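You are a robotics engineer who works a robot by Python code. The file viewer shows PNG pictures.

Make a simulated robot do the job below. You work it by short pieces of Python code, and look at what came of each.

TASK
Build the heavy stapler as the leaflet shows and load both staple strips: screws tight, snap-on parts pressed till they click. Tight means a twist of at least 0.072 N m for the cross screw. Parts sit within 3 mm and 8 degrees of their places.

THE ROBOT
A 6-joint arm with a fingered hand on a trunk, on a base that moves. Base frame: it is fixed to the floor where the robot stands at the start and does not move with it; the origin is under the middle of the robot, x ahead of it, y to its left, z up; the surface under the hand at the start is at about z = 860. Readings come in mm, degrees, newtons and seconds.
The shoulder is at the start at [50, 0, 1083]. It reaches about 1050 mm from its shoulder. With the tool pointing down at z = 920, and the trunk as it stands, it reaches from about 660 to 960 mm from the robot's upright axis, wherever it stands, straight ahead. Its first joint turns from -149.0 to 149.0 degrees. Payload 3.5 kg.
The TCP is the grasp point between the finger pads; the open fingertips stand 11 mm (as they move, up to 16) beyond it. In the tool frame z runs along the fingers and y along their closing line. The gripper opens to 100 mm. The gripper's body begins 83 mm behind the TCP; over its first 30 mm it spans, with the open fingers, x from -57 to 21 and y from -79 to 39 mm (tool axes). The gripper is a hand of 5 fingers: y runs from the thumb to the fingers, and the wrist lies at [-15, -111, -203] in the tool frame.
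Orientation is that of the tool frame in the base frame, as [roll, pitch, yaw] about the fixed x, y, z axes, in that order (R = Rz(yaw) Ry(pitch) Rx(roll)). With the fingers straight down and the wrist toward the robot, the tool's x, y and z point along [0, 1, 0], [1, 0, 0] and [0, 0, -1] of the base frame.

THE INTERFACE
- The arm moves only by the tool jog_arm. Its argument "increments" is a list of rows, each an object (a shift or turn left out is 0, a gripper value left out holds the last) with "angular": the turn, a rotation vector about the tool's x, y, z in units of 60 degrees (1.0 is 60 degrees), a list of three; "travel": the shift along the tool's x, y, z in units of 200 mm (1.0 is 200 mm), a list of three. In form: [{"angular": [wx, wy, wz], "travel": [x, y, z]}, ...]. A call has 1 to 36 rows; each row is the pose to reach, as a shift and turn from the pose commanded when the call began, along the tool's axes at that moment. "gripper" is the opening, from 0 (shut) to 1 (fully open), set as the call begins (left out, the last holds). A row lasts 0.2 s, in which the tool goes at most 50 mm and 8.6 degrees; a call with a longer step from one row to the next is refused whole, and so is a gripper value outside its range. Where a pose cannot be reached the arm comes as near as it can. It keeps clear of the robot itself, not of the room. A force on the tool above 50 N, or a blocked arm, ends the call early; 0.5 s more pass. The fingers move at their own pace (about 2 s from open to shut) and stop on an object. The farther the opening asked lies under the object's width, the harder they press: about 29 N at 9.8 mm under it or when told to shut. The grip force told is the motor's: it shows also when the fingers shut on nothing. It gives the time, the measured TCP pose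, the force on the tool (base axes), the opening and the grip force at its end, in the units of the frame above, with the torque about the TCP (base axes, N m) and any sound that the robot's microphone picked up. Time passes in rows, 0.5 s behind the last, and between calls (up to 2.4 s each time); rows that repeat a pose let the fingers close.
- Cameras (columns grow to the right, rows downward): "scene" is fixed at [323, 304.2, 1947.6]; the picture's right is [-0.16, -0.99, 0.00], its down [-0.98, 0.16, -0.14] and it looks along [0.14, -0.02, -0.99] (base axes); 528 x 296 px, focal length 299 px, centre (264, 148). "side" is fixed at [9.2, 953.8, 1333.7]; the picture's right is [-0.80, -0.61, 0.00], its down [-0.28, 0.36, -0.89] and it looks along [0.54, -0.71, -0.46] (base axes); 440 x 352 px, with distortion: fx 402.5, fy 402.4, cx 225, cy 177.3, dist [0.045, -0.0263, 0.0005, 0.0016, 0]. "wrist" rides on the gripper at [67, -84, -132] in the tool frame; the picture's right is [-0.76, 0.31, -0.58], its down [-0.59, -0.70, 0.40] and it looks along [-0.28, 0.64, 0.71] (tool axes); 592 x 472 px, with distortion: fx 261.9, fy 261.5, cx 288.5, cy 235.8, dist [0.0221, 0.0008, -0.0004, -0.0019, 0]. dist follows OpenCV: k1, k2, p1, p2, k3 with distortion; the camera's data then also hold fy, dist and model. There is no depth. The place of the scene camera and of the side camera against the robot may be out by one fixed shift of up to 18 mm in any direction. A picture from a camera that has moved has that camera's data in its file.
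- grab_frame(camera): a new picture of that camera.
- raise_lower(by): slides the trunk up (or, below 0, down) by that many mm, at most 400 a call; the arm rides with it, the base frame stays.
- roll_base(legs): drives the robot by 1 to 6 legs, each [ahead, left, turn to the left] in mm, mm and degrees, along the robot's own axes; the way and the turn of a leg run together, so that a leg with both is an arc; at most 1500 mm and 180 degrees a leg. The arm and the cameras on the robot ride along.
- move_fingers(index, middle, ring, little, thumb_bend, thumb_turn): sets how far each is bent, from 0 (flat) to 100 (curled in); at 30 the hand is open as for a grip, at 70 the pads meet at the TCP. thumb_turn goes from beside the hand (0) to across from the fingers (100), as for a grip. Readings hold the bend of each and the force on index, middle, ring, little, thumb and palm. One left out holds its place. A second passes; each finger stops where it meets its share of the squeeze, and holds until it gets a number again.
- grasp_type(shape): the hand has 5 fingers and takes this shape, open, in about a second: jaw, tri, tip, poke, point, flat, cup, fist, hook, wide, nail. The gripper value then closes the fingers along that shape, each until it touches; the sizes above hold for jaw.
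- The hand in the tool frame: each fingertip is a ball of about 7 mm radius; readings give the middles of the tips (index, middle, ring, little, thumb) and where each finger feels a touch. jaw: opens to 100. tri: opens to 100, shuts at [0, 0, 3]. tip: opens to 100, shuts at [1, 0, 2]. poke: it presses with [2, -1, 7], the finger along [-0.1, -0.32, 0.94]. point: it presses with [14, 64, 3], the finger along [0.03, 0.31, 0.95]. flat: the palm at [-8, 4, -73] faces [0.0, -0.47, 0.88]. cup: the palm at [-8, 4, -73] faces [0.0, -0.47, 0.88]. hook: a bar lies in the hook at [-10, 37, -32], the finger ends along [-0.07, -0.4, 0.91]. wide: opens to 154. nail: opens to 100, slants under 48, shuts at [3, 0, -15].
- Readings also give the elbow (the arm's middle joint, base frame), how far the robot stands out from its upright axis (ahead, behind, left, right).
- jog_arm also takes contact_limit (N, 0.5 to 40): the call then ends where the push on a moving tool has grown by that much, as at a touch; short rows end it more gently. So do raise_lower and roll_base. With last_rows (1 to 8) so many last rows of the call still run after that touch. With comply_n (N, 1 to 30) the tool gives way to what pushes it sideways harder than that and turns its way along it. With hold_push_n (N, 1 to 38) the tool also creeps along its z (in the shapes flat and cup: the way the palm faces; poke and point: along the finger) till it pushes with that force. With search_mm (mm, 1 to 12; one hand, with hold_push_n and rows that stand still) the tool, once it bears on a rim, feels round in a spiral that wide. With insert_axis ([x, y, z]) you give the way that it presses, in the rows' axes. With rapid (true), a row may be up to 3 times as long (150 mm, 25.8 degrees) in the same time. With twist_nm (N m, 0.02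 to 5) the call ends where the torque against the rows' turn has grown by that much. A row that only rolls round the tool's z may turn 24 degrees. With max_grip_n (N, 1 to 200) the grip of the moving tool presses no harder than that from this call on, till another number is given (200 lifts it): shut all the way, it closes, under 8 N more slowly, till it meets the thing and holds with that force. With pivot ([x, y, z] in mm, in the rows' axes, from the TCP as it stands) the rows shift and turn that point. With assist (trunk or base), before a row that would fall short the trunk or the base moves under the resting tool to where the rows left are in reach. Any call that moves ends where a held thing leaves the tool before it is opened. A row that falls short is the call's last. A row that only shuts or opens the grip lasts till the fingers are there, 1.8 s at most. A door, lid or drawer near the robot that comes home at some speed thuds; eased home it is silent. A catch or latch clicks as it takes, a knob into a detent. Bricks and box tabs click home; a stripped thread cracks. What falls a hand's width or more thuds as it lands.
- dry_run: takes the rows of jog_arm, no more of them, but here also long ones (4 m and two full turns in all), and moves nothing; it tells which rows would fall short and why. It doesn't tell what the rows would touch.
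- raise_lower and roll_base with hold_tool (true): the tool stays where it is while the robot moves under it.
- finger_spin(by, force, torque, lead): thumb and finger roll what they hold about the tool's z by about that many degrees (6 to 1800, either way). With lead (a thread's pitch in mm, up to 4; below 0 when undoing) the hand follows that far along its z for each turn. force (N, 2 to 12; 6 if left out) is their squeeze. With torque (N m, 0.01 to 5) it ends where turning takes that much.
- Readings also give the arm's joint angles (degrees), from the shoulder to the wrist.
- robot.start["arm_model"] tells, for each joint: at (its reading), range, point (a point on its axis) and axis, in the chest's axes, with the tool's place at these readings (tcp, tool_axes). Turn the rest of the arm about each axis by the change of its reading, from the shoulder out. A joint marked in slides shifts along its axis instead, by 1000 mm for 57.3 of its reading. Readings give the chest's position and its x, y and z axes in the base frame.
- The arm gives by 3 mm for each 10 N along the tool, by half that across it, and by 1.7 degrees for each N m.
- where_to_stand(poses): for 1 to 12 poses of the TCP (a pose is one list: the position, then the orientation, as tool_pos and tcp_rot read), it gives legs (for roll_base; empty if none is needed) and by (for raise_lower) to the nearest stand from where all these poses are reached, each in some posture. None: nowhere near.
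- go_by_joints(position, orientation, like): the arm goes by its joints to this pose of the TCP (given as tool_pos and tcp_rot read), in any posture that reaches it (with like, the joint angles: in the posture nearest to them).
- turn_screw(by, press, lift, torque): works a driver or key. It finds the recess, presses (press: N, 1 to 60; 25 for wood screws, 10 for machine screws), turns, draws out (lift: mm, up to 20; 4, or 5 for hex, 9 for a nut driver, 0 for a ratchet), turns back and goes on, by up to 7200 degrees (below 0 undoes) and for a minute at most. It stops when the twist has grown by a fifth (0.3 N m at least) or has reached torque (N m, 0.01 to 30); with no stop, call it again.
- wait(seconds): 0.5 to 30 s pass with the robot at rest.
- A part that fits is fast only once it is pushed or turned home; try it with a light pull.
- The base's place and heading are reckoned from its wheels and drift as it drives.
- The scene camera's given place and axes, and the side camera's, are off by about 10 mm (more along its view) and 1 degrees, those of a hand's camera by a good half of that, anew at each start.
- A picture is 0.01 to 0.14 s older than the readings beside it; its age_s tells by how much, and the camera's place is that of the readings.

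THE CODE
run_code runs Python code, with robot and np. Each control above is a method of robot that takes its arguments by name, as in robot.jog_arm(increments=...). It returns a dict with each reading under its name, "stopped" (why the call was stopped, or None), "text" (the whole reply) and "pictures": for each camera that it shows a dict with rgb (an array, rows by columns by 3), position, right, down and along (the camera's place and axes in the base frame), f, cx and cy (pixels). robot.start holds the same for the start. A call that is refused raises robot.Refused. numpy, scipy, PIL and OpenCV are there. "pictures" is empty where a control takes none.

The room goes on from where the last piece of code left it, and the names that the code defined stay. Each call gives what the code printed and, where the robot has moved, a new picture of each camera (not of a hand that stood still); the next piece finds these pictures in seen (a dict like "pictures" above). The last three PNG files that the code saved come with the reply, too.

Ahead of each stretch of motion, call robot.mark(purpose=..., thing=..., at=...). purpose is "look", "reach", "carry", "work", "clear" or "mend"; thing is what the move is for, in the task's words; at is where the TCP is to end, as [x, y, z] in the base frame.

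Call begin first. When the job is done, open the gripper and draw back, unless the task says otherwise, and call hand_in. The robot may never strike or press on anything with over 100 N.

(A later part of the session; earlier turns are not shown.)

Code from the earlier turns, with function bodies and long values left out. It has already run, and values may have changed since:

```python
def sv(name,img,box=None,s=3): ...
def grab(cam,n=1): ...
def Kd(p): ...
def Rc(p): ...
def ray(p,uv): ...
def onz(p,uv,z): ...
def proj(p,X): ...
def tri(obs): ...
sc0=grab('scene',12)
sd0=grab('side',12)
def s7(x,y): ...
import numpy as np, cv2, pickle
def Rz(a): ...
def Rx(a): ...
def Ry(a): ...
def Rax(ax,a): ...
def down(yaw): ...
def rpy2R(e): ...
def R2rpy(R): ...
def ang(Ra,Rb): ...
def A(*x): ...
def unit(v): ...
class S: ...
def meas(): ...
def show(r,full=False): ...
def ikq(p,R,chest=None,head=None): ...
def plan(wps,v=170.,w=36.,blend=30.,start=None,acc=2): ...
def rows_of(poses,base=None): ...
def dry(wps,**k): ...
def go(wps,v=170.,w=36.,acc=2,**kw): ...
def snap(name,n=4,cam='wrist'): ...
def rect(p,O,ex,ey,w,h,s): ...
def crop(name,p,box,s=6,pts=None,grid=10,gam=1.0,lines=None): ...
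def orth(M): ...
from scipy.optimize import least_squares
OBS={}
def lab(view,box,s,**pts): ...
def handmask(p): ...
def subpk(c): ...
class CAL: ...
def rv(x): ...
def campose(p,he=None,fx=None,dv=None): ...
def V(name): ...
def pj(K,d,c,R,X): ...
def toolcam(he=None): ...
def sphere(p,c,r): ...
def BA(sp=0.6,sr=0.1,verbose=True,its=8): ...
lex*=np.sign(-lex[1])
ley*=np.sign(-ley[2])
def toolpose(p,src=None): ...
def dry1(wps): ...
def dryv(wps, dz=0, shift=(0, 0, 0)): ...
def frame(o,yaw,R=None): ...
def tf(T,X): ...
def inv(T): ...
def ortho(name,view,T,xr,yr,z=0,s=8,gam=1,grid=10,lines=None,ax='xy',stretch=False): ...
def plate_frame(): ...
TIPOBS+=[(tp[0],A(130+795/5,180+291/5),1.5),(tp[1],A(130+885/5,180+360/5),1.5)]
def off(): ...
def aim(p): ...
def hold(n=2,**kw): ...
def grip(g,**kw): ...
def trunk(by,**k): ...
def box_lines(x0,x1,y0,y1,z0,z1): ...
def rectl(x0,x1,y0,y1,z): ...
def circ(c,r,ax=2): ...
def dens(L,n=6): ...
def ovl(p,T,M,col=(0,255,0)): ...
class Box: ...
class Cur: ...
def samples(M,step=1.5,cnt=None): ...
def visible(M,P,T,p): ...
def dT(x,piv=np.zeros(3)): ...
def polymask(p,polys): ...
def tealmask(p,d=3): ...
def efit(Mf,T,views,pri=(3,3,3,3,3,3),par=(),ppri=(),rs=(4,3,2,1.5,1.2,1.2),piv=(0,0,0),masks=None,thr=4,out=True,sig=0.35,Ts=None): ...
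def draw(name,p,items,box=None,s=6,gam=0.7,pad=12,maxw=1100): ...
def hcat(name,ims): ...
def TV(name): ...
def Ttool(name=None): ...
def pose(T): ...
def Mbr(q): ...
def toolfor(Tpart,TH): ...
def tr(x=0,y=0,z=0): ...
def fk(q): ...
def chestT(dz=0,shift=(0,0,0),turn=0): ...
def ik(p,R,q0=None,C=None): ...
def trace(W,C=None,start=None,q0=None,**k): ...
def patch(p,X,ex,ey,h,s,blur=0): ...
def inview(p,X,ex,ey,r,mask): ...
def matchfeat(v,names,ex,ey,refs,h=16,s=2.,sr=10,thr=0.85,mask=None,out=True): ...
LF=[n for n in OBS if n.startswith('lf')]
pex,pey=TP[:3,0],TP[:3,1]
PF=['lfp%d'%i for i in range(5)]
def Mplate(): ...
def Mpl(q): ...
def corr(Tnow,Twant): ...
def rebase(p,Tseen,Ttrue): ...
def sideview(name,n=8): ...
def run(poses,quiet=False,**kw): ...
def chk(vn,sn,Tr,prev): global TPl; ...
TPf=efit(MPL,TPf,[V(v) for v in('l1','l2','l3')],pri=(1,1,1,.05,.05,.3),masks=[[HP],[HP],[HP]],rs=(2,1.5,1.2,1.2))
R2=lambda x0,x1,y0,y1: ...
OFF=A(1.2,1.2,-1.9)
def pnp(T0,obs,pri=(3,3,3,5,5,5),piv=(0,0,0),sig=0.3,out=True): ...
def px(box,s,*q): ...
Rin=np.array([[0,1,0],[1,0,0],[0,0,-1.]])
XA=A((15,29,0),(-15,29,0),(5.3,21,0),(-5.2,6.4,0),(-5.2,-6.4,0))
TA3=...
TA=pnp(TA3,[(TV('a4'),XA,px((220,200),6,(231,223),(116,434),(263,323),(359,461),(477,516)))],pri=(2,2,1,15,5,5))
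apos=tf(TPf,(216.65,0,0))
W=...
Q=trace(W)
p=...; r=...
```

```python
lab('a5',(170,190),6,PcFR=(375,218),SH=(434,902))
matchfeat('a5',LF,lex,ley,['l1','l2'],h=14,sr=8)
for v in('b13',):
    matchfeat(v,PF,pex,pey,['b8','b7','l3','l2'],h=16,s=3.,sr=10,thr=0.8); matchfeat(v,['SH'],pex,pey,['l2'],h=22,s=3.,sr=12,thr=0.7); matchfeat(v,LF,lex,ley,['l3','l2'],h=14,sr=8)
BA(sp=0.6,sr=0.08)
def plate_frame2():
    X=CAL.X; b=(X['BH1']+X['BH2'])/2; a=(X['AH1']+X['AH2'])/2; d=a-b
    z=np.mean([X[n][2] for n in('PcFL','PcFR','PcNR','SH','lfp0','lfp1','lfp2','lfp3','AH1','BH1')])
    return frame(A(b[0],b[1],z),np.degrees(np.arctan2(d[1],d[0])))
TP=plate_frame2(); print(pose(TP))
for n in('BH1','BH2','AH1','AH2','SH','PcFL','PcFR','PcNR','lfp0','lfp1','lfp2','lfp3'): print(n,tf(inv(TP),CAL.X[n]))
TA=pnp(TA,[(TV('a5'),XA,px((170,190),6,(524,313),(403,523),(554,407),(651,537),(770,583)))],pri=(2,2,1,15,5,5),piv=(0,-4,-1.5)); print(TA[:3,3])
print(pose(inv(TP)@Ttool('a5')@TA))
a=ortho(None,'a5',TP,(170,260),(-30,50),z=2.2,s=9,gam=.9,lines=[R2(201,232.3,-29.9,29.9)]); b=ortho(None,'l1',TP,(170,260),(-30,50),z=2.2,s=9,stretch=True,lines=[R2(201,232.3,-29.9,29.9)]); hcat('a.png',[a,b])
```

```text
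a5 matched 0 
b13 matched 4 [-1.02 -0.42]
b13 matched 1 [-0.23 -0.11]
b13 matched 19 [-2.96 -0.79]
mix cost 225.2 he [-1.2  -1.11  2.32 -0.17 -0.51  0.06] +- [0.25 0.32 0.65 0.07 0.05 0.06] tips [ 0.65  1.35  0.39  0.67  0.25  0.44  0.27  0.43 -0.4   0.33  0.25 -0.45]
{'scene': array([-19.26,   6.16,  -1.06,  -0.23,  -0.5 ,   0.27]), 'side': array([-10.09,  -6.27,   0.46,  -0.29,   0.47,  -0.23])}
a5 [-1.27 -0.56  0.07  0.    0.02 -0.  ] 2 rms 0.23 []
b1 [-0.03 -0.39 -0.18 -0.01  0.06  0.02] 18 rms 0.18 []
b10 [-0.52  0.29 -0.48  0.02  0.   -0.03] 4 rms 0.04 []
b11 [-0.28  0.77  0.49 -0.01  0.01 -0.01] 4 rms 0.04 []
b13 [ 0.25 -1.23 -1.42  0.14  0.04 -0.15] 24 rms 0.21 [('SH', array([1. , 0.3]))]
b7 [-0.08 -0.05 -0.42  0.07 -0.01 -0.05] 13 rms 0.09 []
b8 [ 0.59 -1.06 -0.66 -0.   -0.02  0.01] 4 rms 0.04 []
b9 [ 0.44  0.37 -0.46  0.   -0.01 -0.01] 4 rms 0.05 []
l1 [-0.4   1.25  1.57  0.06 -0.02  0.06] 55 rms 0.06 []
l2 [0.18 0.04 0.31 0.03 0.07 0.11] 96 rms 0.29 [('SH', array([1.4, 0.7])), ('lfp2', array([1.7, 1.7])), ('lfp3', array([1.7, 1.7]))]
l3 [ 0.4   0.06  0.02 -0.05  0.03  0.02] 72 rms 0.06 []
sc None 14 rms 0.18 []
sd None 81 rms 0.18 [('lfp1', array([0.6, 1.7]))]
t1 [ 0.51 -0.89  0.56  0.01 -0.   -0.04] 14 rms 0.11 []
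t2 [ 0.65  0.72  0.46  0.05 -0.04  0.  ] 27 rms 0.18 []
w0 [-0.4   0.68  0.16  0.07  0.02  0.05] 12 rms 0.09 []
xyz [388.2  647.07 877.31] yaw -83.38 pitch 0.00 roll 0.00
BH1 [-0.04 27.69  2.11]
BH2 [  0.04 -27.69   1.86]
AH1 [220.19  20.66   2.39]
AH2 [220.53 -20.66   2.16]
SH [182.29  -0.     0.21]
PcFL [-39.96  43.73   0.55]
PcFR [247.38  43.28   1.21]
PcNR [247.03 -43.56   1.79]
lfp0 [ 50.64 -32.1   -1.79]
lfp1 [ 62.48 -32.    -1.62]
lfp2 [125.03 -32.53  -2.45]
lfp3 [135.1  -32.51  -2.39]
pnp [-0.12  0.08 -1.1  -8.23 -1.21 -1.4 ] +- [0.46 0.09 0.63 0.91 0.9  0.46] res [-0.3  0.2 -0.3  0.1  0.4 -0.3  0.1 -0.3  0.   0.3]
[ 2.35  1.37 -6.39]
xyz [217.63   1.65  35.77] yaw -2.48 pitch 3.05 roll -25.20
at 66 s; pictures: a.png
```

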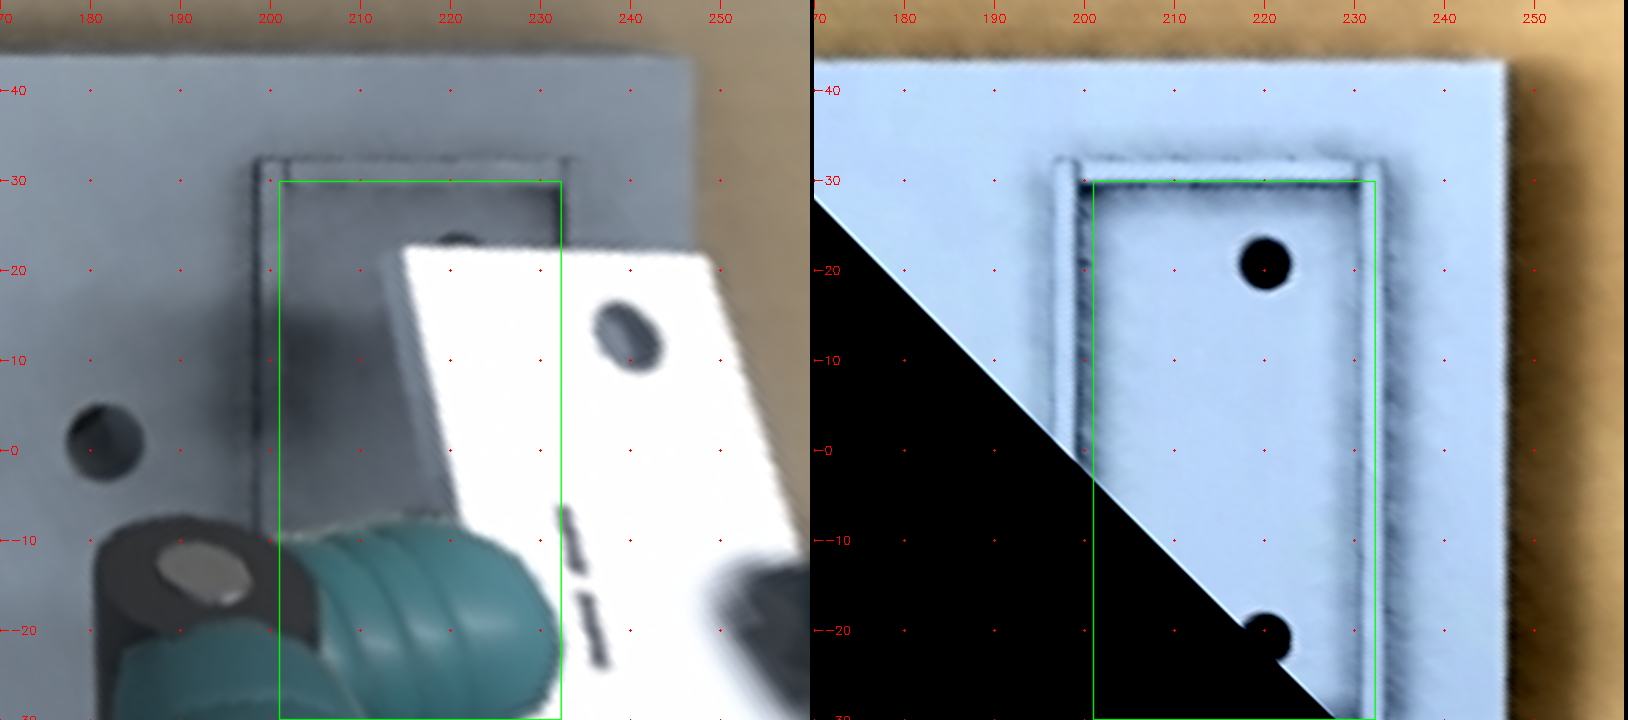

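```python
import copy
PLN=('BH1','BH2','AH1','AH2','SH','PcFL','PcFR','PcNR','lfp0','lfp1','lfp2','lfp3')
sav=(CAL.he.copy(),copy.deepcopy(CAL.fx),copy.deepcopy(CAL.dv),copy.deepcopy(CAL.X))
Kd0=Kd
def Kd(p):
    K,d=Kd0(p)
    if abs(p['f']-261.9)<0.01:
        q=CAL.intr; K=K.copy(); K[0,0]*=1+q[0]; K[1,1]*=1+q[0]; K[0,2]+=q[1]; K[1,2]+=q[2]; d=d+A(q[3],q[4],0,0,0)
    return K,d
for intr in ([0,0,0,0,0],[.005,0,0,0,0],[-.005,0,0,0,0],[0,1,0,0,0],[0,-1,0,0,0],[0,0,1,0,0],[0,0,-1,0,0],[0,0,0,.005,0],[0,0,0,-.005,0]):
    CAL.intr=A(*intr); print(intr,end=' '); TO=TIPOBS; BA(sp=0.6,sr=0.08,verbose=False,its=4); print('   ',np.array([CAL.X[n][2] for n in PLN]))
CAL.intr=np.zeros(5)
BA(sp=2,sr=0.4); print(np.array([CAL.X[n][2] for n in PLN]))
```

```text
[0, 0, 0, 0, 0] mix cost 224.5 he [-1.2  -1.12  2.3  -0.17 -0.51  0.06] +- [0.25 0.33 0.65 0.07 0.05 0.06] tips [ 0.66  1.34  0.4   0.66  0.25  0.44  0.27  0.41 -0.4   0.33  0.25 -0.46]
    [879.37 879.12 879.66 879.42 877.47 877.82 878.48 879.05 875.5  875.7  874.83 874.9 ]
[0.005, 0, 0, 0, 0] mix cost 233.0 he [-0.79 -1.47  1.65 -0.12 -0.53  0.1 ] +- [0.25 0.33 0.65 0.07 0.05 0.06] tips [ 0.65  1.32  0.4   0.65  0.27  0.42  0.31  0.38 -0.41  0.34  0.25 -0.45]
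    [879.51 879.42 879.75 879.59 877.47 877.94 878.57 879.28 875.56 875.75 874.91 874.97]
[-0.005, 0, 0, 0, 0] mix cost 230.7 he [-1.65 -0.83  3.04 -0.24 -0.49  0.01] +- [0.25 0.33 0.65 0.07 0.05 0.06] tips [ 0.62  1.31  0.35  0.64  0.19  0.41  0.24  0.42 -0.42  0.26  0.22 -0.52]
    [879.21 878.78 879.51 879.19 877.58 877.68 878.36 878.75 875.57 875.78 874.88 874.96]
[0, 1, 0, 0, 0] mix cost 225.2 he [-1.52 -1.15  1.89 -0.22 -0.56  0.06] +- [0.25 0.32 0.65 0.07 0.05 0.06] tips [ 0.68  1.41  0.43  0.72  0.27  0.49  0.18  0.35 -0.39  0.37  0.25 -0.42]
    [878.97 878.61 879.53 879.14 877.6  877.42 878.32 878.74 875.48 875.73 874.96 875.06]
[0, -1, 0, 0, 0] mix cost 255.3 he [-0.99 -1.22  2.95 -0.18 -0.46  0.06] +- [0.25 0.33 0.65 0.07 0.05 0.06] tips [ 0.53  1.15  0.28  0.49  0.15  0.27  0.35  0.42 -0.49  0.15  0.17 -0.62]
    [879.69 879.48 879.65 879.53 877.67 878.15 878.51 879.16 875.89 876.07 875.04 875.08]
[0, 0, 1, 0, 0] mix cost 224.8 he [-1.63 -1.43  2.47 -0.12 -0.49  0.12] +- [0.25 0.33 0.65 0.07 0.05 0.06] tips [ 0.61  1.33  0.36  0.67  0.22  0.44  0.28  0.25 -0.44  0.3   0.21 -0.49]
    [879.21 878.99 879.52 879.24 877.26 877.64 878.39 878.92 875.39 875.67 874.77 874.83]
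[0, 0, -1, 0, 0] mix cost 245.3 he [-0.82 -0.96  2.24 -0.27 -0.53 -0.01] +- [0.25 0.33 0.65 0.07 0.05 0.06] tips [ 0.65  1.29  0.38  0.61  0.22  0.38  0.29  0.5  -0.39  0.28  0.24 -0.51]
    [879.32 878.98 879.58 879.32 877.67 877.79 878.38 878.88 875.75 875.99 875.05 875.12]
[0, 0, 0, 0.005, 0] mix cost 278.0 he [-1.09 -1.97  2.31 -0.33 -0.53  0.08] +- [0.25 0.33 0.65 0.07 0.05 0.06] tips [ 0.55  1.23  0.26  0.53  0.08  0.28  0.4   0.14 -0.44  0.15  0.17 -0.66]
    [878.68 877.97 879.4  878.83 878.01 877.07 878.33 878.29 875.9  876.21 875.31 875.37]
[0, 0, 0, -0.005, 0] mix cost 234.8 he [-1.32 -0.42  2.31 -0.03 -0.49  0.02] +- [0.25 0.32 0.65 0.07 0.05 0.06] tips [ 0.75  1.46  0.51  0.79  0.4   0.59  0.18  0.63 -0.36  0.49  0.32 -0.28]
    [879.83 880.   879.66 879.72 876.69 878.34 878.39 879.51 875.03 875.25 874.56 874.66]
mix cost 152.8 he [-1.34 -0.83  2.1  -0.03 -0.53  0.14] +- [0.67 0.72 0.91 0.18 0.15 0.16] tips [ 0.48  1.06  0.24  0.37  0.1   0.15  0.12  0.29 -0.6   0.07  0.06 -0.73]
{'scene': array([-15.74,   6.35,   1.33,  -0.25,  -0.29,   0.18]), 'side': array([-7.97, -4.73,  2.64, -0.29,  0.67, -0.35])}
a5 [-1.14 -0.65 -0.11 -0.02  0.01 -0.08] 2 rms 0.03 []
b1 [0.01 0.21 0.51 0.1  0.35 0.17] 18 rms 0.16 []
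b10 [-0.86  0.09 -1.16  0.19  0.02 -0.01] 4 rms 0.03 []
b11 [-0.53  0.68 -0.04  0.13  0.02  0.04] 4 rms 0.04 []
b13 [ 0.54 -1.54 -1.53  0.48  0.29 -0.2 ] 24 rms 0.16 []
b7 [ 0.05 -0.14 -0.62  0.22  0.05 -0.15] 13 rms 0.1 []
b8 [ 0.23 -1.22 -1.42  0.12 -0.02  0.05] 4 rms 0.03 []
b9 [ 0.23  0.21 -1.09  0.13 -0.02 -0.02] 4 rms 0.03 []
l1 [-0.4   1.13  1.84  0.17 -0.12  0.05] 55 rms 0.04 []
l2 [0.92 0.33 0.55 0.09 0.19 0.12] 96 rms 0.22 [('SH', array([1.2, 0.3])), ('lfp2', array([1.3, 1.1])), ('lfp3', array([1.1, 1.1]))]
l3 [ 1.18  0.64  0.23 -0.02  0.08 -0.02] 72 rms 0.06 []
sc None 14 rms 0.15 []
sd None 81 rms 0.18 [('lfp1', array([0.6, 1.9]))]
t1 [-0.07 -0.98  1.36  0.07  0.01 -0.14] 14 rms 0.1 []
t2 [ 0.44  0.38  1.42  0.1  -0.01  0.13] 27 rms 0.16 []
w0 [-0.18  0.84  0.01  0.27  0.03  0.07] 12 rms 0.09 []
[879.62 879.53 879.68 879.67 877.97 878.01 878.46 879.37 875.48 875.62 874.34 874.32]
at 66 s; pictures: none, as the robot has not moved
```

```python
def shift(a,b,box):
    x0,y0,x1,y1=box; g=lambda p:cv2.GaussianBlur(p['f32'].mean(2),(0,0),0.8)[y0:y1,x0:x1].astype(np.float32)
    W_=np.eye(2,3,dtype=np.float32); cc,W_=cv2.findTransformECC(g(a),g(b),W_,cv2.MOTION_TRANSLATION,(3,100,1e-6),None,1); return W_[:,2].round(2),round(cc,3)
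snap('sd7',8,'side')['fixed']='side'
for n in('sd1','sd2','sd4','sd5','sd6','sd7'):
    print(n,'back',shift(sd0,S.views[n],(96,312,150,336)),'front',shift(sd0,S.views[n],(222,218,246,250)),'text',shift(sd0,S.views[n],(172,255,212,292)),'leaflet',shift(sd0,S.views[n],(20,220,70,300)),'tray',shift(sd0,S.views[n],(235,165,300,210)))
```

```text
sd1 back (array([2.22, 2.55], dtype=float32), 0.402) front (array([-0.09,  0.09], dtype=float32), 0.99) text (array([ 0.02, -0.04], dtype=float32), 0.998) leaflet (array([-2.97,  1.53], dtype=float32), 0.993) tray (array([ 0.05, -0.03], dtype=float32), 0.974)
sd2 back (array([6.08, 3.99], dtype=float32), 0.419) front (array([-0.1 ,  0.12], dtype=float32), 0.981) text (array([ 0.01, -0.01], dtype=float32), 0.999) leaflet (array([-2.99,  1.52], dtype=float32), 0.993) tray (array([ 0.05, -0.03], dtype=float32), 0.971)
sd4 back (array([8.31, 4.96], dtype=float32), 0.404) front (array([-0.1 ,  0.12], dtype=float32), 0.982) text (array([ 0.02, -0.03], dtype=float32), 0.999) leaflet (array([-2.99,  1.53], dtype=float32), 0.993) tray (array([ 0.04, -0.03], dtype=float32), 0.971)
sd5 back (array([6.74, 4.36], dtype=float32), 0.426) front (array([-0.09,  0.12], dtype=float32), 0.983) text (array([ 0.02, -0.01], dtype=float32), 0.998) leaflet (array([-2.99,  1.5 ], dtype=float32), 0.993) tray (array([ 0.04, -0.03], dtype=float32), 0.971)
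sd6 back (array([6.51, 4.2 ], dtype=float32), 0.425) front (array([-0.03, -0.03], dtype=float32), 1.0) text (array([-0.07,  0.12], dtype=float32), 0.984) leaflet (array([-2.99,  1.51], dtype=float32), 0.993) tray (array([-0.01,  0.12], dtype=float32), 0.983)
sd7 back (array([6.79, 4.34], dtype=float32), 0.446) front (array([-0.32,  0.04], dtype=float32), 0.913) text (array([-0.45,  0.58], dtype=float32), 0.927) leaflet (array([-2.99,  1.51], dtype=float32), 0.994) tray (array([ 0.6 , -0.31], dtype=float32), 0.781)
at 66 s; pictures: none, as the robot has not moved
```

```python
def corner(v,q,w=3):
    g=S.views[v]['f32'].mean(2).astype(np.float32); c=np.array([[q]],np.float32)
    return cv2.cornerSubPix(g,c,(w,w),(-1,-1),(3,40,0.01))[0,0]
for v,q in (('t2',(108,100)),('b1',(112,156)),('b2',(127,121)),('b4',(107,73)),('b6',(77,151)),('a1',(341,122))):
    c=corner(v,q); print(v,c,onz(V(v),c,864))
snap('sc2',8,'scene')['fixed']='scene'
print('TL',shift(sc0,S.views['sc2'],(74,105,110,135)),'TR',shift(sc0,S.views['sc2'],(205,68,229,100)),'BR',shift(sc0,S.views['sc2'],(222,120,248,146)),'drv',shift(sc0,S.views['sc2'],(132,36,206,80)),'tray',shift(sc0,S.views['sc2'],(310,30,372,152)))
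hcat('a.png',[crop(None,sc0,(70,30,260,200),4.2),crop(None,S.views['sc2'],(70,30,260,200),4.2)])
```

```text
t2 [107.79 100.16] [695.15 371.85 864.  ]
b1 [112.75 154.9 ] [695.46 372.7  864.  ]
b2 [127.97 119.41] [693.71 373.17 864.  ]
b4 [107.39  71.05] [693.98 372.17 864.  ]
b6 [ 77.01 149.7 ] [694.93 372.3  864.  ]
a1 [338.74 123.7 ] [691.9  368.53 864.  ]
TL (array([-1.59,  0.17], dtype=float32), 0.994) TR (array([-1.5 ,  0.15], dtype=float32), 0.884) BR (array([-1.25,  0.11], dtype=float32), 0.913) drv (array([-0.02,  0.02], dtype=float32), 0.999) tray (array([ 0.01, -0.02], dtype=float32), 0.995)
at 66 s; pictures: a.png
```

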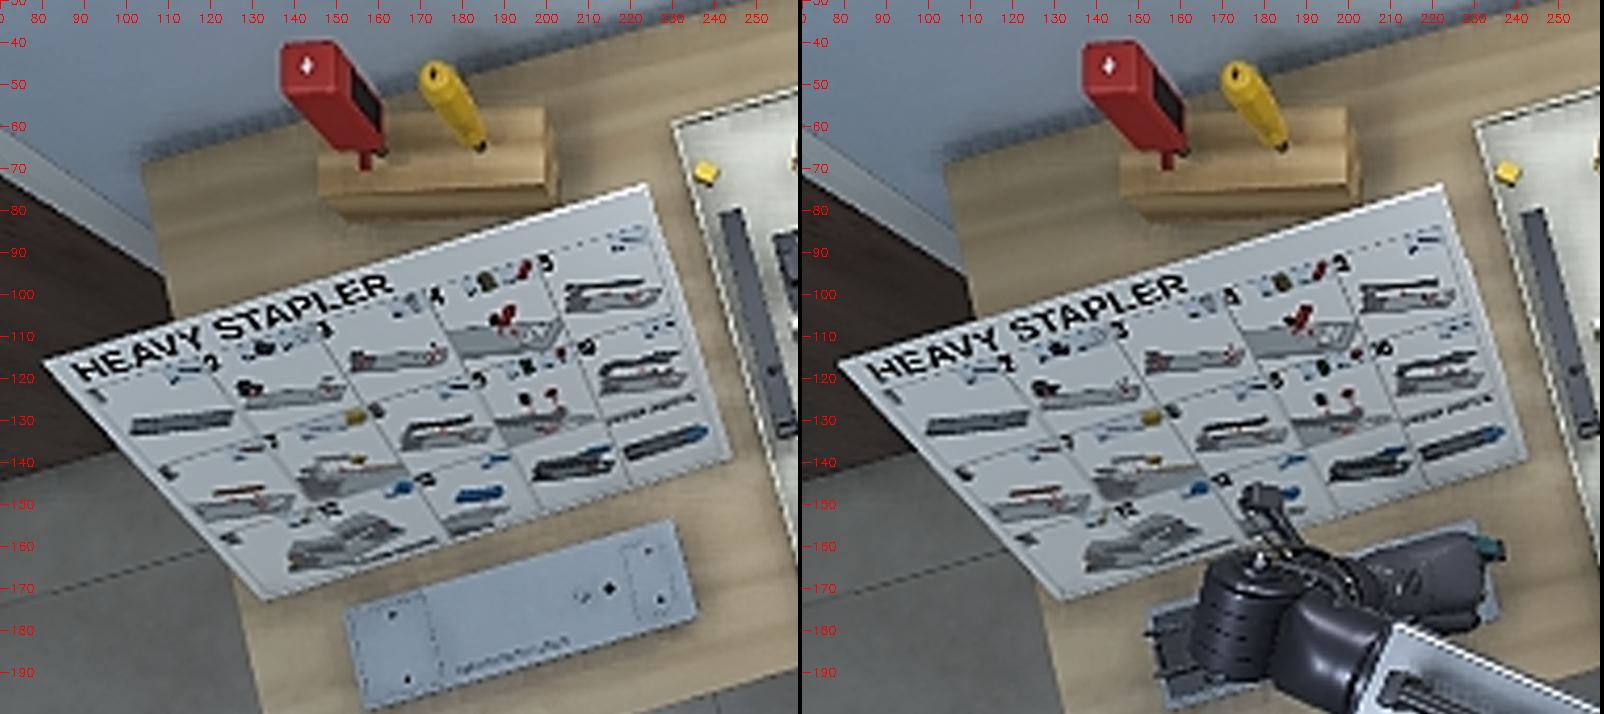

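```python
for n in LF:
    for v in list(OBS[n]):
        if v not in('l1','l2','l3','sd'): OBS[n].pop(v)
for n in PF: OBS[n].pop('sd',None)
BA(sp=0.6,sr=0.08,its=10); TP=plate_frame2(); print(pose(TP))
for n in PLN: print(n,tf(inv(TP),CAL.X[n]))
TA3=pnp(frame(A(0,0,-9),0,Rin),[(TV('a3'),XA,px((220,200),6,(275,181),(156,410),(300,297),(382,462),(482,531)))],pri=(5,5,1,.5,.5,5)); print(TA3[:3,3])
TA=pnp(TA,[(TV('a5'),XA,px((170,190),6,(524,313),(403,523),(554,407),(651,537),(770,583)))],pri=(2,2,1,15,5,5),piv=(0,-4,-1.5)); print(TA[:3,3])
print(pose(inv(TP)@Ttool('a5')@TA))
a=ortho(None,'a5',TP,(170,260),(-30,50),z=2.2,s=9,gam=.9,lines=[R2(201,232.3,-29.9,29.9)]); b=ortho(None,'l1',TP,(170,260),(-30,50),z=2.2,s=9,stretch=True,lines=[R2(201,232.3,-29.9,29.9)]); hcat('a.png',[a,b])
```

```text
mix cost 92.6 he [-2.98 -1.01  2.25 -0.12 -0.23 -0.08] +- [0.35 0.59 0.68 0.15 0.08 0.06] tips [ 0.3   0.88  0.13  0.24  0.06  0.04 -0.27  0.23 -0.85 -0.14 -0.11 -0.89]
{'scene': array([-14.07,  -0.12,   0.21,   0.01,  -0.22,   0.35]), 'side': array([-12.68,  -6.64,   3.38,  -0.04,   0.53,  -0.18])}
a5 [-0.26  0.14  0.05  0.    0.    0.01] 2 rms 0.06 []
b1 [-0.16  0.43 -0.56  0.    0.05  0.01] 18 rms 0.17 []
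b10 [-0.6   0.12 -0.16  0.02  0.01 -0.01] 4 rms 0.04 []
b11 [-0.36  0.59  0.82 -0.01  0.01  0.  ] 4 rms 0.05 []
b13 [-0.09 -0.28 -0.67  0.   -0.    0.01] 5 rms 0.1 []
b7 [ 0.16  0.33  0.63 -0.    0.   -0.01] 3 rms 0.14 []
b8 [ 0.46 -1.18 -0.4  -0.   -0.01  0.03] 4 rms 0.03 []
b9 [ 0.37  0.2  -0.12 -0.   -0.01 -0.  ] 4 rms 0.03 []
l1 [-0.09 -0.13  0.31  0.03 -0.01 -0.02] 55 rms 0.03 []
l2 [ 0.15 -0.59 -0.2   0.03  0.01  0.04] 96 rms 0.09 []
l3 [ 0.11  0.5  -0.16 -0.07 -0.02 -0.06] 72 rms 0.06 []
sc None 14 rms 0.16 []
sd None 80 rms 0.08 []
t1 [ 0.19 -0.49  0.29 -0.   -0.01 -0.03] 14 rms 0.1 []
t2 [ 0.4   0.16  0.34  0.02 -0.06  0.01] 27 rms 0.17 []
w0 [-0.25  0.21 -0.17  0.01  0.03  0.04] 12 rms 0.1 []
xyz [388.18 646.97 876.37] yaw -83.34 pitch 0.00 roll 0.00
BH1 [-0.04 27.87  1.01]
BH2 [  0.04 -27.87   0.78]
AH1 [221.73  20.82   0.31]
AH2 [222.07 -20.82   0.15]
SH [181.7   -0.04   0.58]
PcFL [-40.24  44.02  -0.4 ]
PcFR [248.95  43.44  -0.82]
PcNR [248.76 -43.88  -0.29]
lfp0 [ 50.04 -32.03  -0.15]
lfp1 [ 61.86 -31.98  -0.04]
lfp2 [124.21 -32.06  -0.14]
lfp3 [134.25 -32.05  -0.06]
pnp [ 1.3   1.09  0.31 -0.13  0.41  0.14] +- [0.38 0.22 0.52 0.41 0.42 0.34] res [-0.   0.  -0.2  0.3  0.5 -0.1  0.  -0.2 -0.3 -0. ]
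[ 1.09  1.3  -9.31]
pnp [ 0.3  -0.71 -0.83  0.29 -0.09  0.17] +- [0.45 0.1  0.64 0.91 0.9  0.47] res [-0.3  0.2 -0.3  0.1  0.4 -0.3  0.1 -0.3 -0.   0.2]
[ 1.35  1.6  -5.95]
xyz [217.18   1.59  36.26] yaw -2.32 pitch 3.04 roll -24.88
at 66 s; pictures: a.png
```

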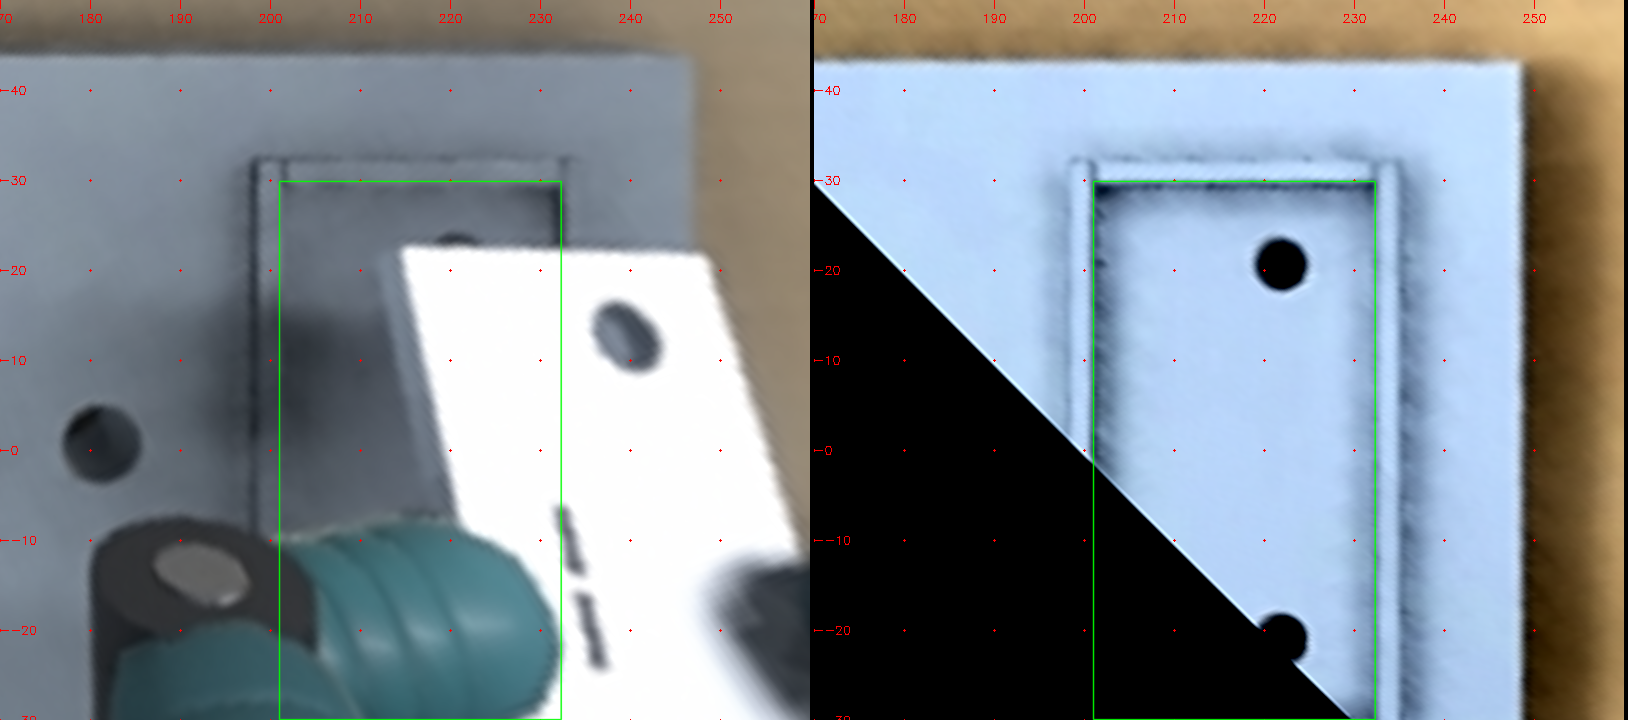

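```python
Rt=Rz(2.2)@S.cR; pt=S.cp+TP[:3,:3]@A(0.1,-1.45,0)
r=go([(pt+A(0,0,-17),Rt,40),(pt+A(0,0,-28.5),Rt,10)],contact_limit=4)
p=snap('a6',6)
a=ortho(None,'a6',TP,(170,260),(-30,50),z=2.2,s=9,gam=.9,lines=[R2(201,232.3,-29.9,29.9)]); sv_=sideview('sd8'); hcat('a.png',[a,crop(None,sv_,(180,205,245,255),s=12,gam=.8)])
```

```text
t 68.6 pos [411.6, 432.3, 876.7] rot [-179.8, 0.1, 8.5] F [0.4, -0.5, -0.4] T [0.0, -0.01, 0.02] w 21.1 gf 8.0 stop None
    touch: [[-0.9, 15.4, -7.6], -, -, -, [-1.2, -14.1, -7.2]] | joints allow a turn about the tool's z of: [20.0, -90.0]
    meas-cmd [ 1.19  1.84 -4.56] [ 0.18  0.13 -0.3 ] q [-58.3, 81.1, 0.0, 9.2, -24.0, -109.2, 137.4] chest z 1181.0
at 69 s; pictures: scene, wrist, side, a.png
```

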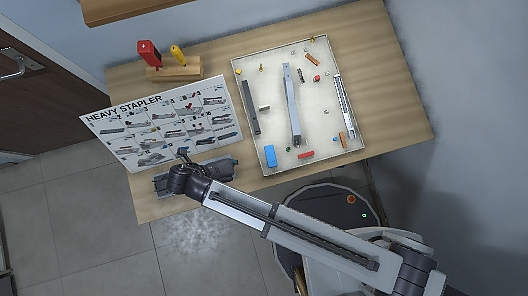

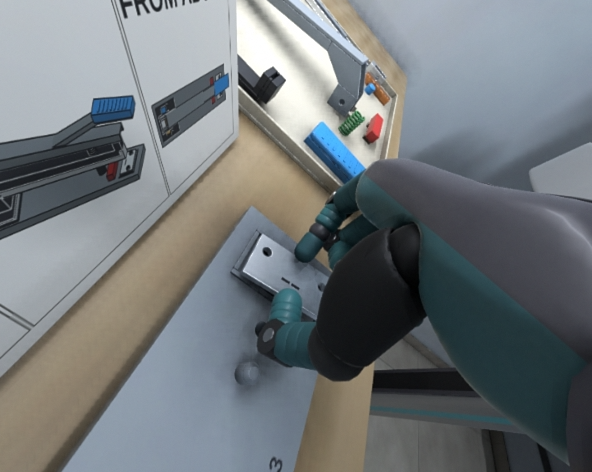

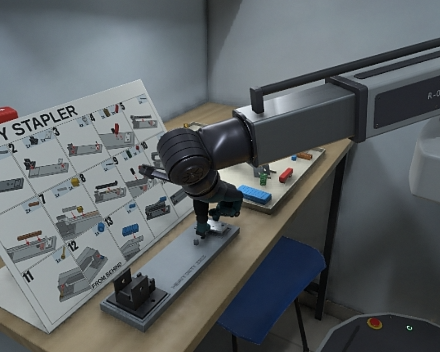

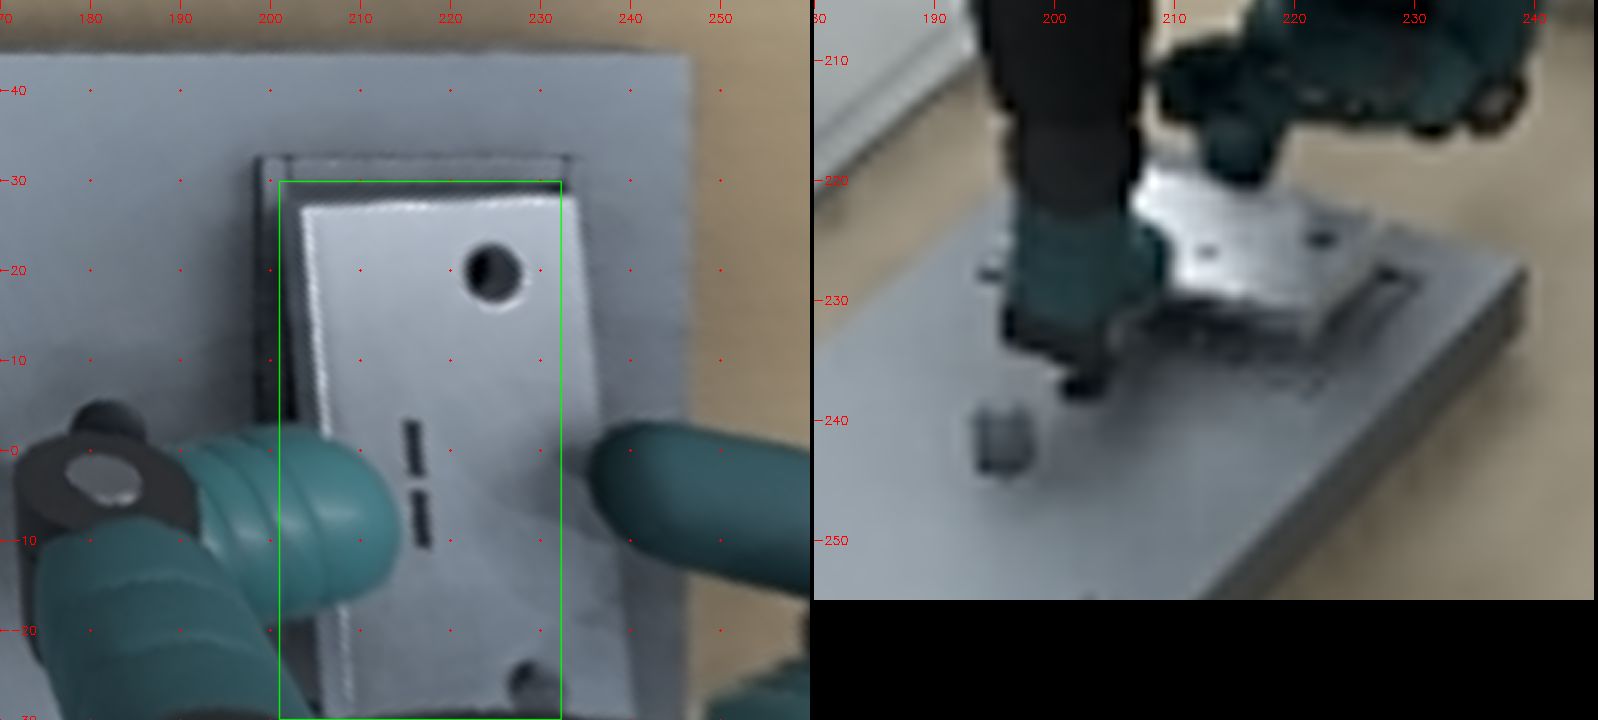

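```python
def opx(view,T,z,*q): return proj(V(view) if isinstance(view,str) else view,tf(T,[(a,b,z) for a,b in q]))
XA6=np.vstack([XA,[(5.3,-21,0)]])
uv=opx('a6',TP,2.2,(233.8,28.4),(203.4,27.2),(224.8,19.6),(215.6,3.3),(217.3,-10.8),(229.5,-26.7))
T0=frame(A(216.7,0,8),0,Rx(-9))
T6=pnp(TP@T0,[(V('a6'),XA6,uv)],pri=(3,3,1.5,6,4,4)); print(pose(inv(TP)@T6)); Tp=inv(TP)@T6
print(tf(Tp,[(15,29,-3.5),(-15,29,-3.5),(15,-29,-3.5),(-15,-29,-3.5)]))
```

```text
pnp [ 0.09 -0.24  1.07  3.3   1.47  1.94] +- [0.39 0.15 0.56 0.57 0.77 0.34] res [-0.   0.1  0.  -0.   0.1 -0.  -0.  -0.2 -0.2  0.3  0.  -0.2]
xyz [216.79  -0.07   9.09] yaw 1.74 pitch 1.71 roll -5.67
[[230.72  28.87   2.3 ]
 [200.75  27.97   3.2 ]
 [232.64 -28.81   8.03]
 [202.67 -29.72   8.93]]
at 69 s; pictures: none, as the robot has not moved
```

```python
Rt=Rz(-1.7)@S.cR; pt=S.cp+TP[:3,:3]@A(0.3,0.2,0)
r=run([(pt,Rt)]+[(pt-A(0,0,d),Rt) for d in np.arange(0.5,9,0.8)],contact_limit=2.5); print(r['fingertips'])
p=snap('a7',6)
a=ortho(None,'a7',TP,(170,260),(-30,50),z=2.2,s=9,gam=.9,lines=[R2(201,232.3,-29.9,29.9)]); sv_=sideview('sd8'); hcat('a.png',[a,crop(None,sv_,(180,205,245,255),s=12,gam=.8)])
```

```text
t 70.5 pos [411.1, 432.3, 874.9] rot [-179.9, 0.0, 7.3] F [-0.2, 0.5, -0.2] T [0.02, 0.01, 0.0] w 3.4 gf 0.1 stop stopped in row 7: the held thing left the tool; the commanded pose is now the measured one
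    joints allow a turn about the tool's z of: [20.0, -90.0] | stopped in row 7: the held thing left the tool; the commanded pose is now the measured one
    meas-cmd [ 1.2  1.2 -1.9] [0.1  0.01 0.2 ] q [-58.2, 80.8, 0.0, 9.3, -23.5, -109.4, 138.6] chest z 1181.0
[[3.6, 7.7, -16.2], [-7.4, -11.7, -32.6], [-22.6, -16.9, -40.8], [-33.1, -16.3, -49.2], [2.0, -11.1, -14.7]]
at 70 s; pictures: scene, wrist, side, a.png
```

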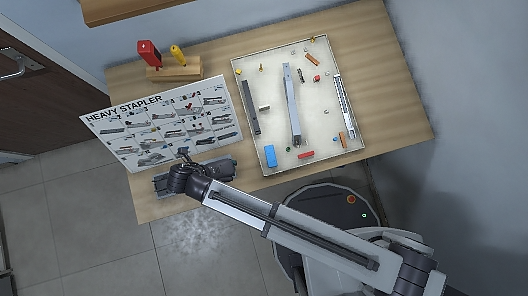

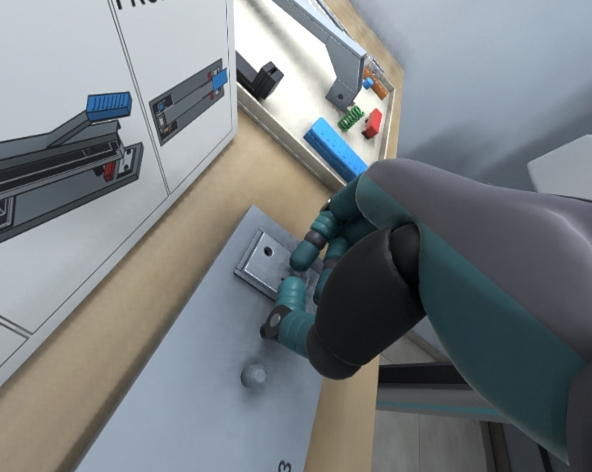

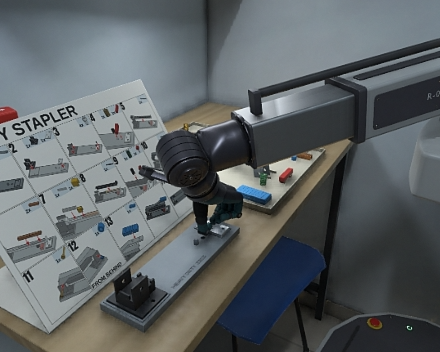

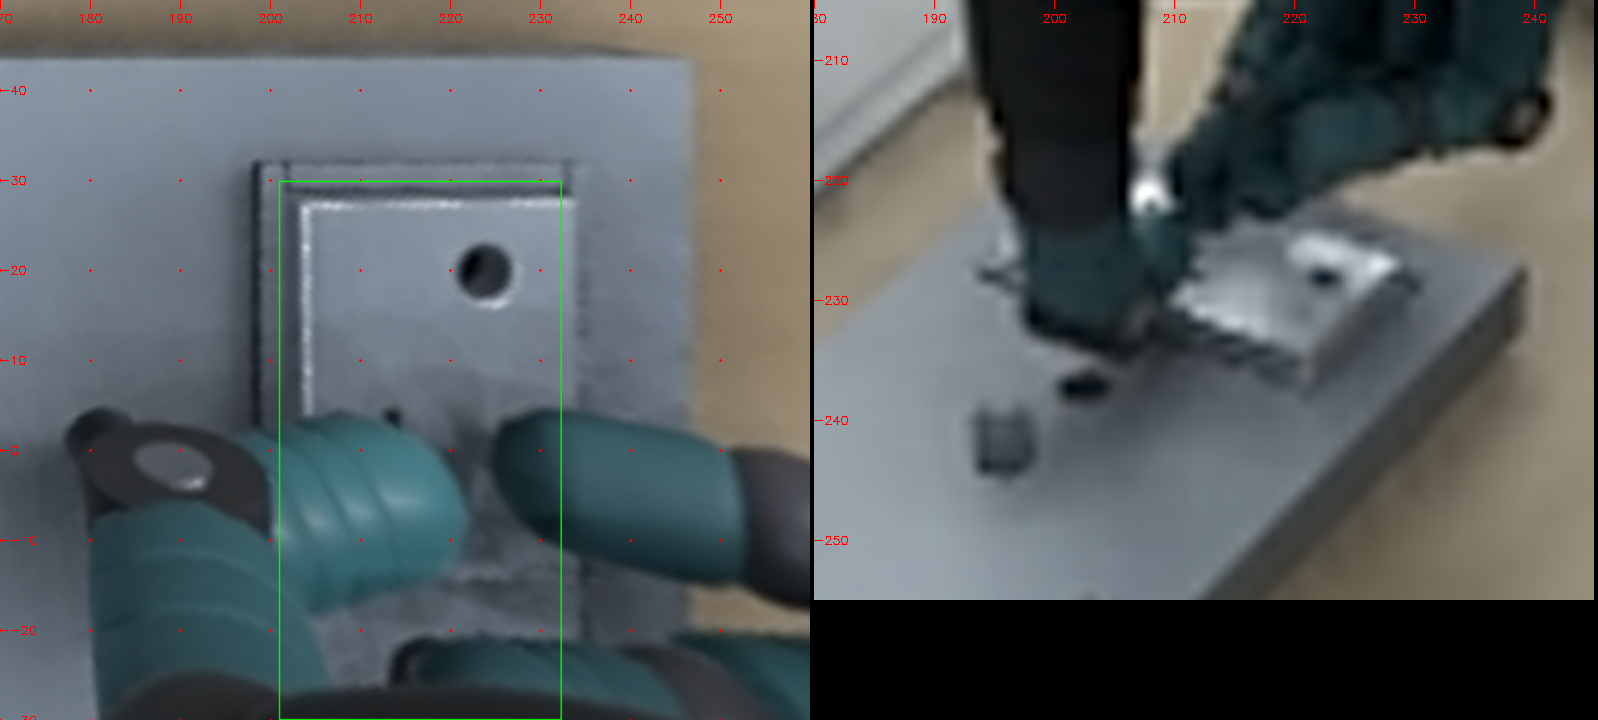

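```python
robot.mark(purpose='clear',thing='anvil plate',at=[430,440,950])
OFF=A(1.0,1.8,-3); S.cp=meas()[0]-OFF
r=go([(S.cp+A(0,0,25),None,70),(A(425,450,950),down(-55))],max_grip_n=200)
p=snap('a8',6)
a=ortho(None,'a8',TP,(170,260),(-45,45),z=2.2,s=9,gam=.9,lines=[R2(201,232.3,-29.9,29.9)]); sv_=sideview('sd9'); hcat('a.png',[a,crop(None,sv_,(180,205,245,255),s=12,gam=.8)])
```

```text
t 72.6 pos [426.9, 452.3, 945.4] rot [179.8, 0.0, 35.0] F [-0.1, -0.1, -0.3] T [-0.01, 0.0, -0.02] w 0.0 gf 28.9 stop None
    joints allow a turn about the tool's z of: [20.0, -80.0]
    meas-cmd [ 1.9  2.3 -4.6] [-0.16 -0.11 -0.  ] q [-60.5, 87.1, 0.0, 7.6, -33.9, -102.6, 112.4] chest z 1181.0
at 73 s; pictures: scene, wrist, side, a.png
```

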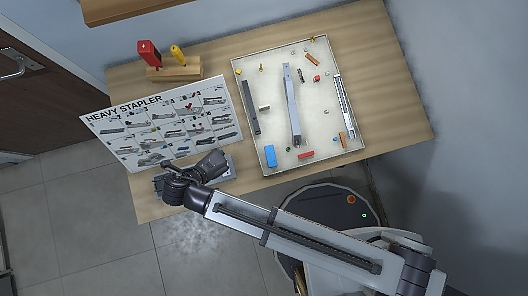

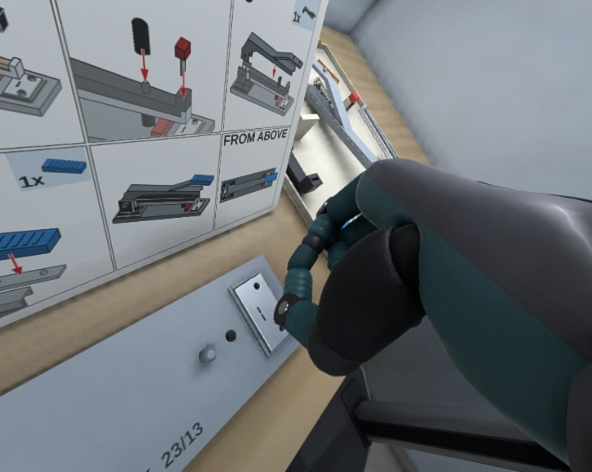

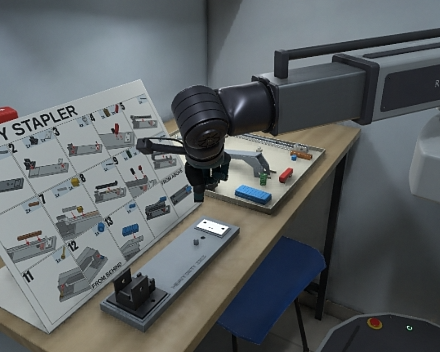

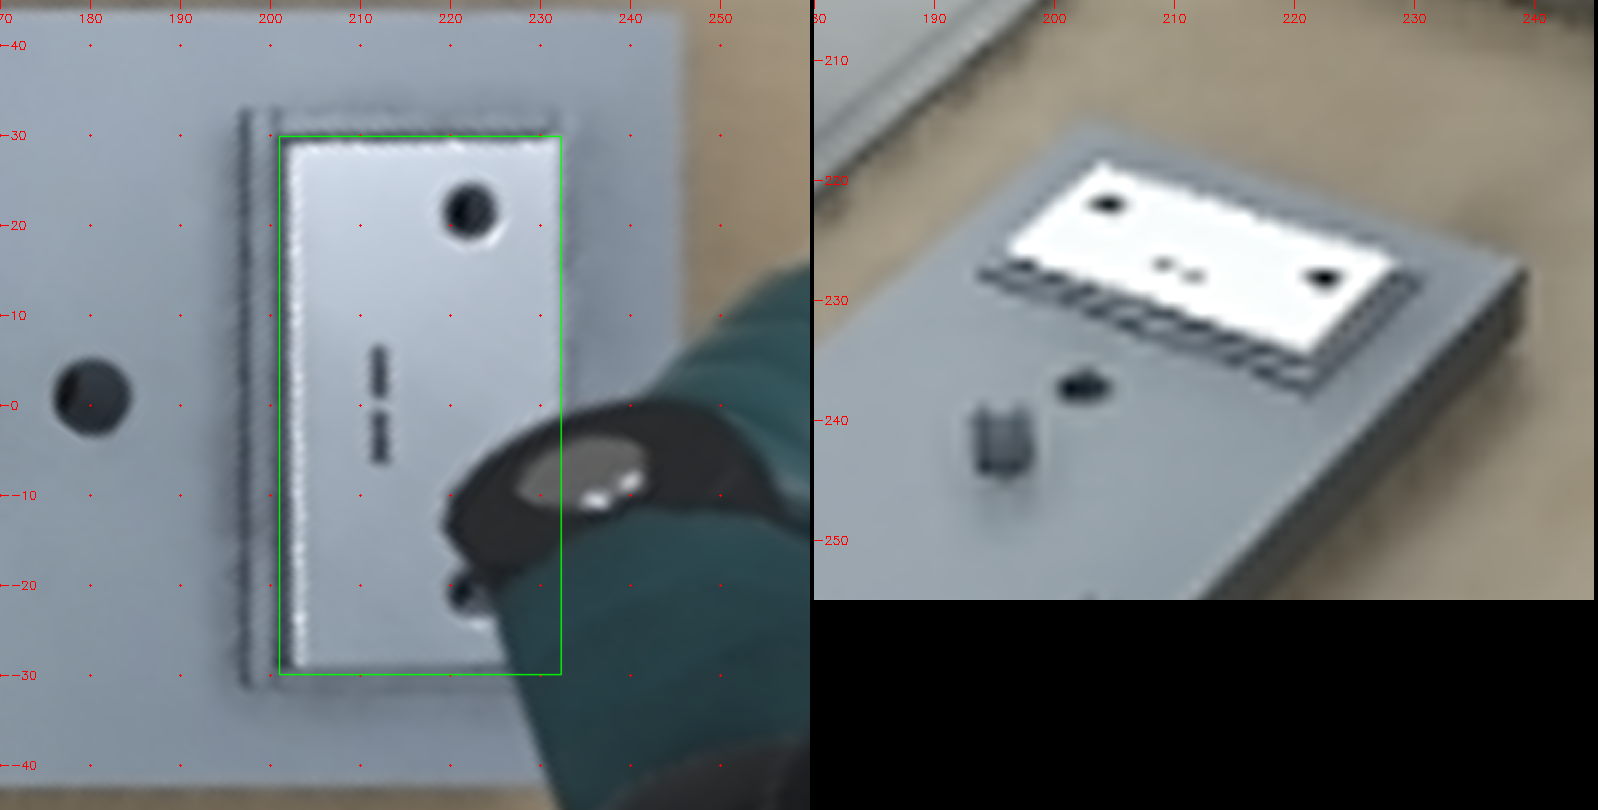

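```python
hcat('a.png',[crop(None,S.views['a1'],(350,0,510,140),5,grid=20),crop(None,S.views['a2'],(360,0,520,140),5,grid=20)])
hcat('b.png',[crop(None,sc0,(130,30,210,90),11),crop(None,sd0,(0,95,40,135),14)])
```

```text
at 73 s; pictures: a.png, b.png
```

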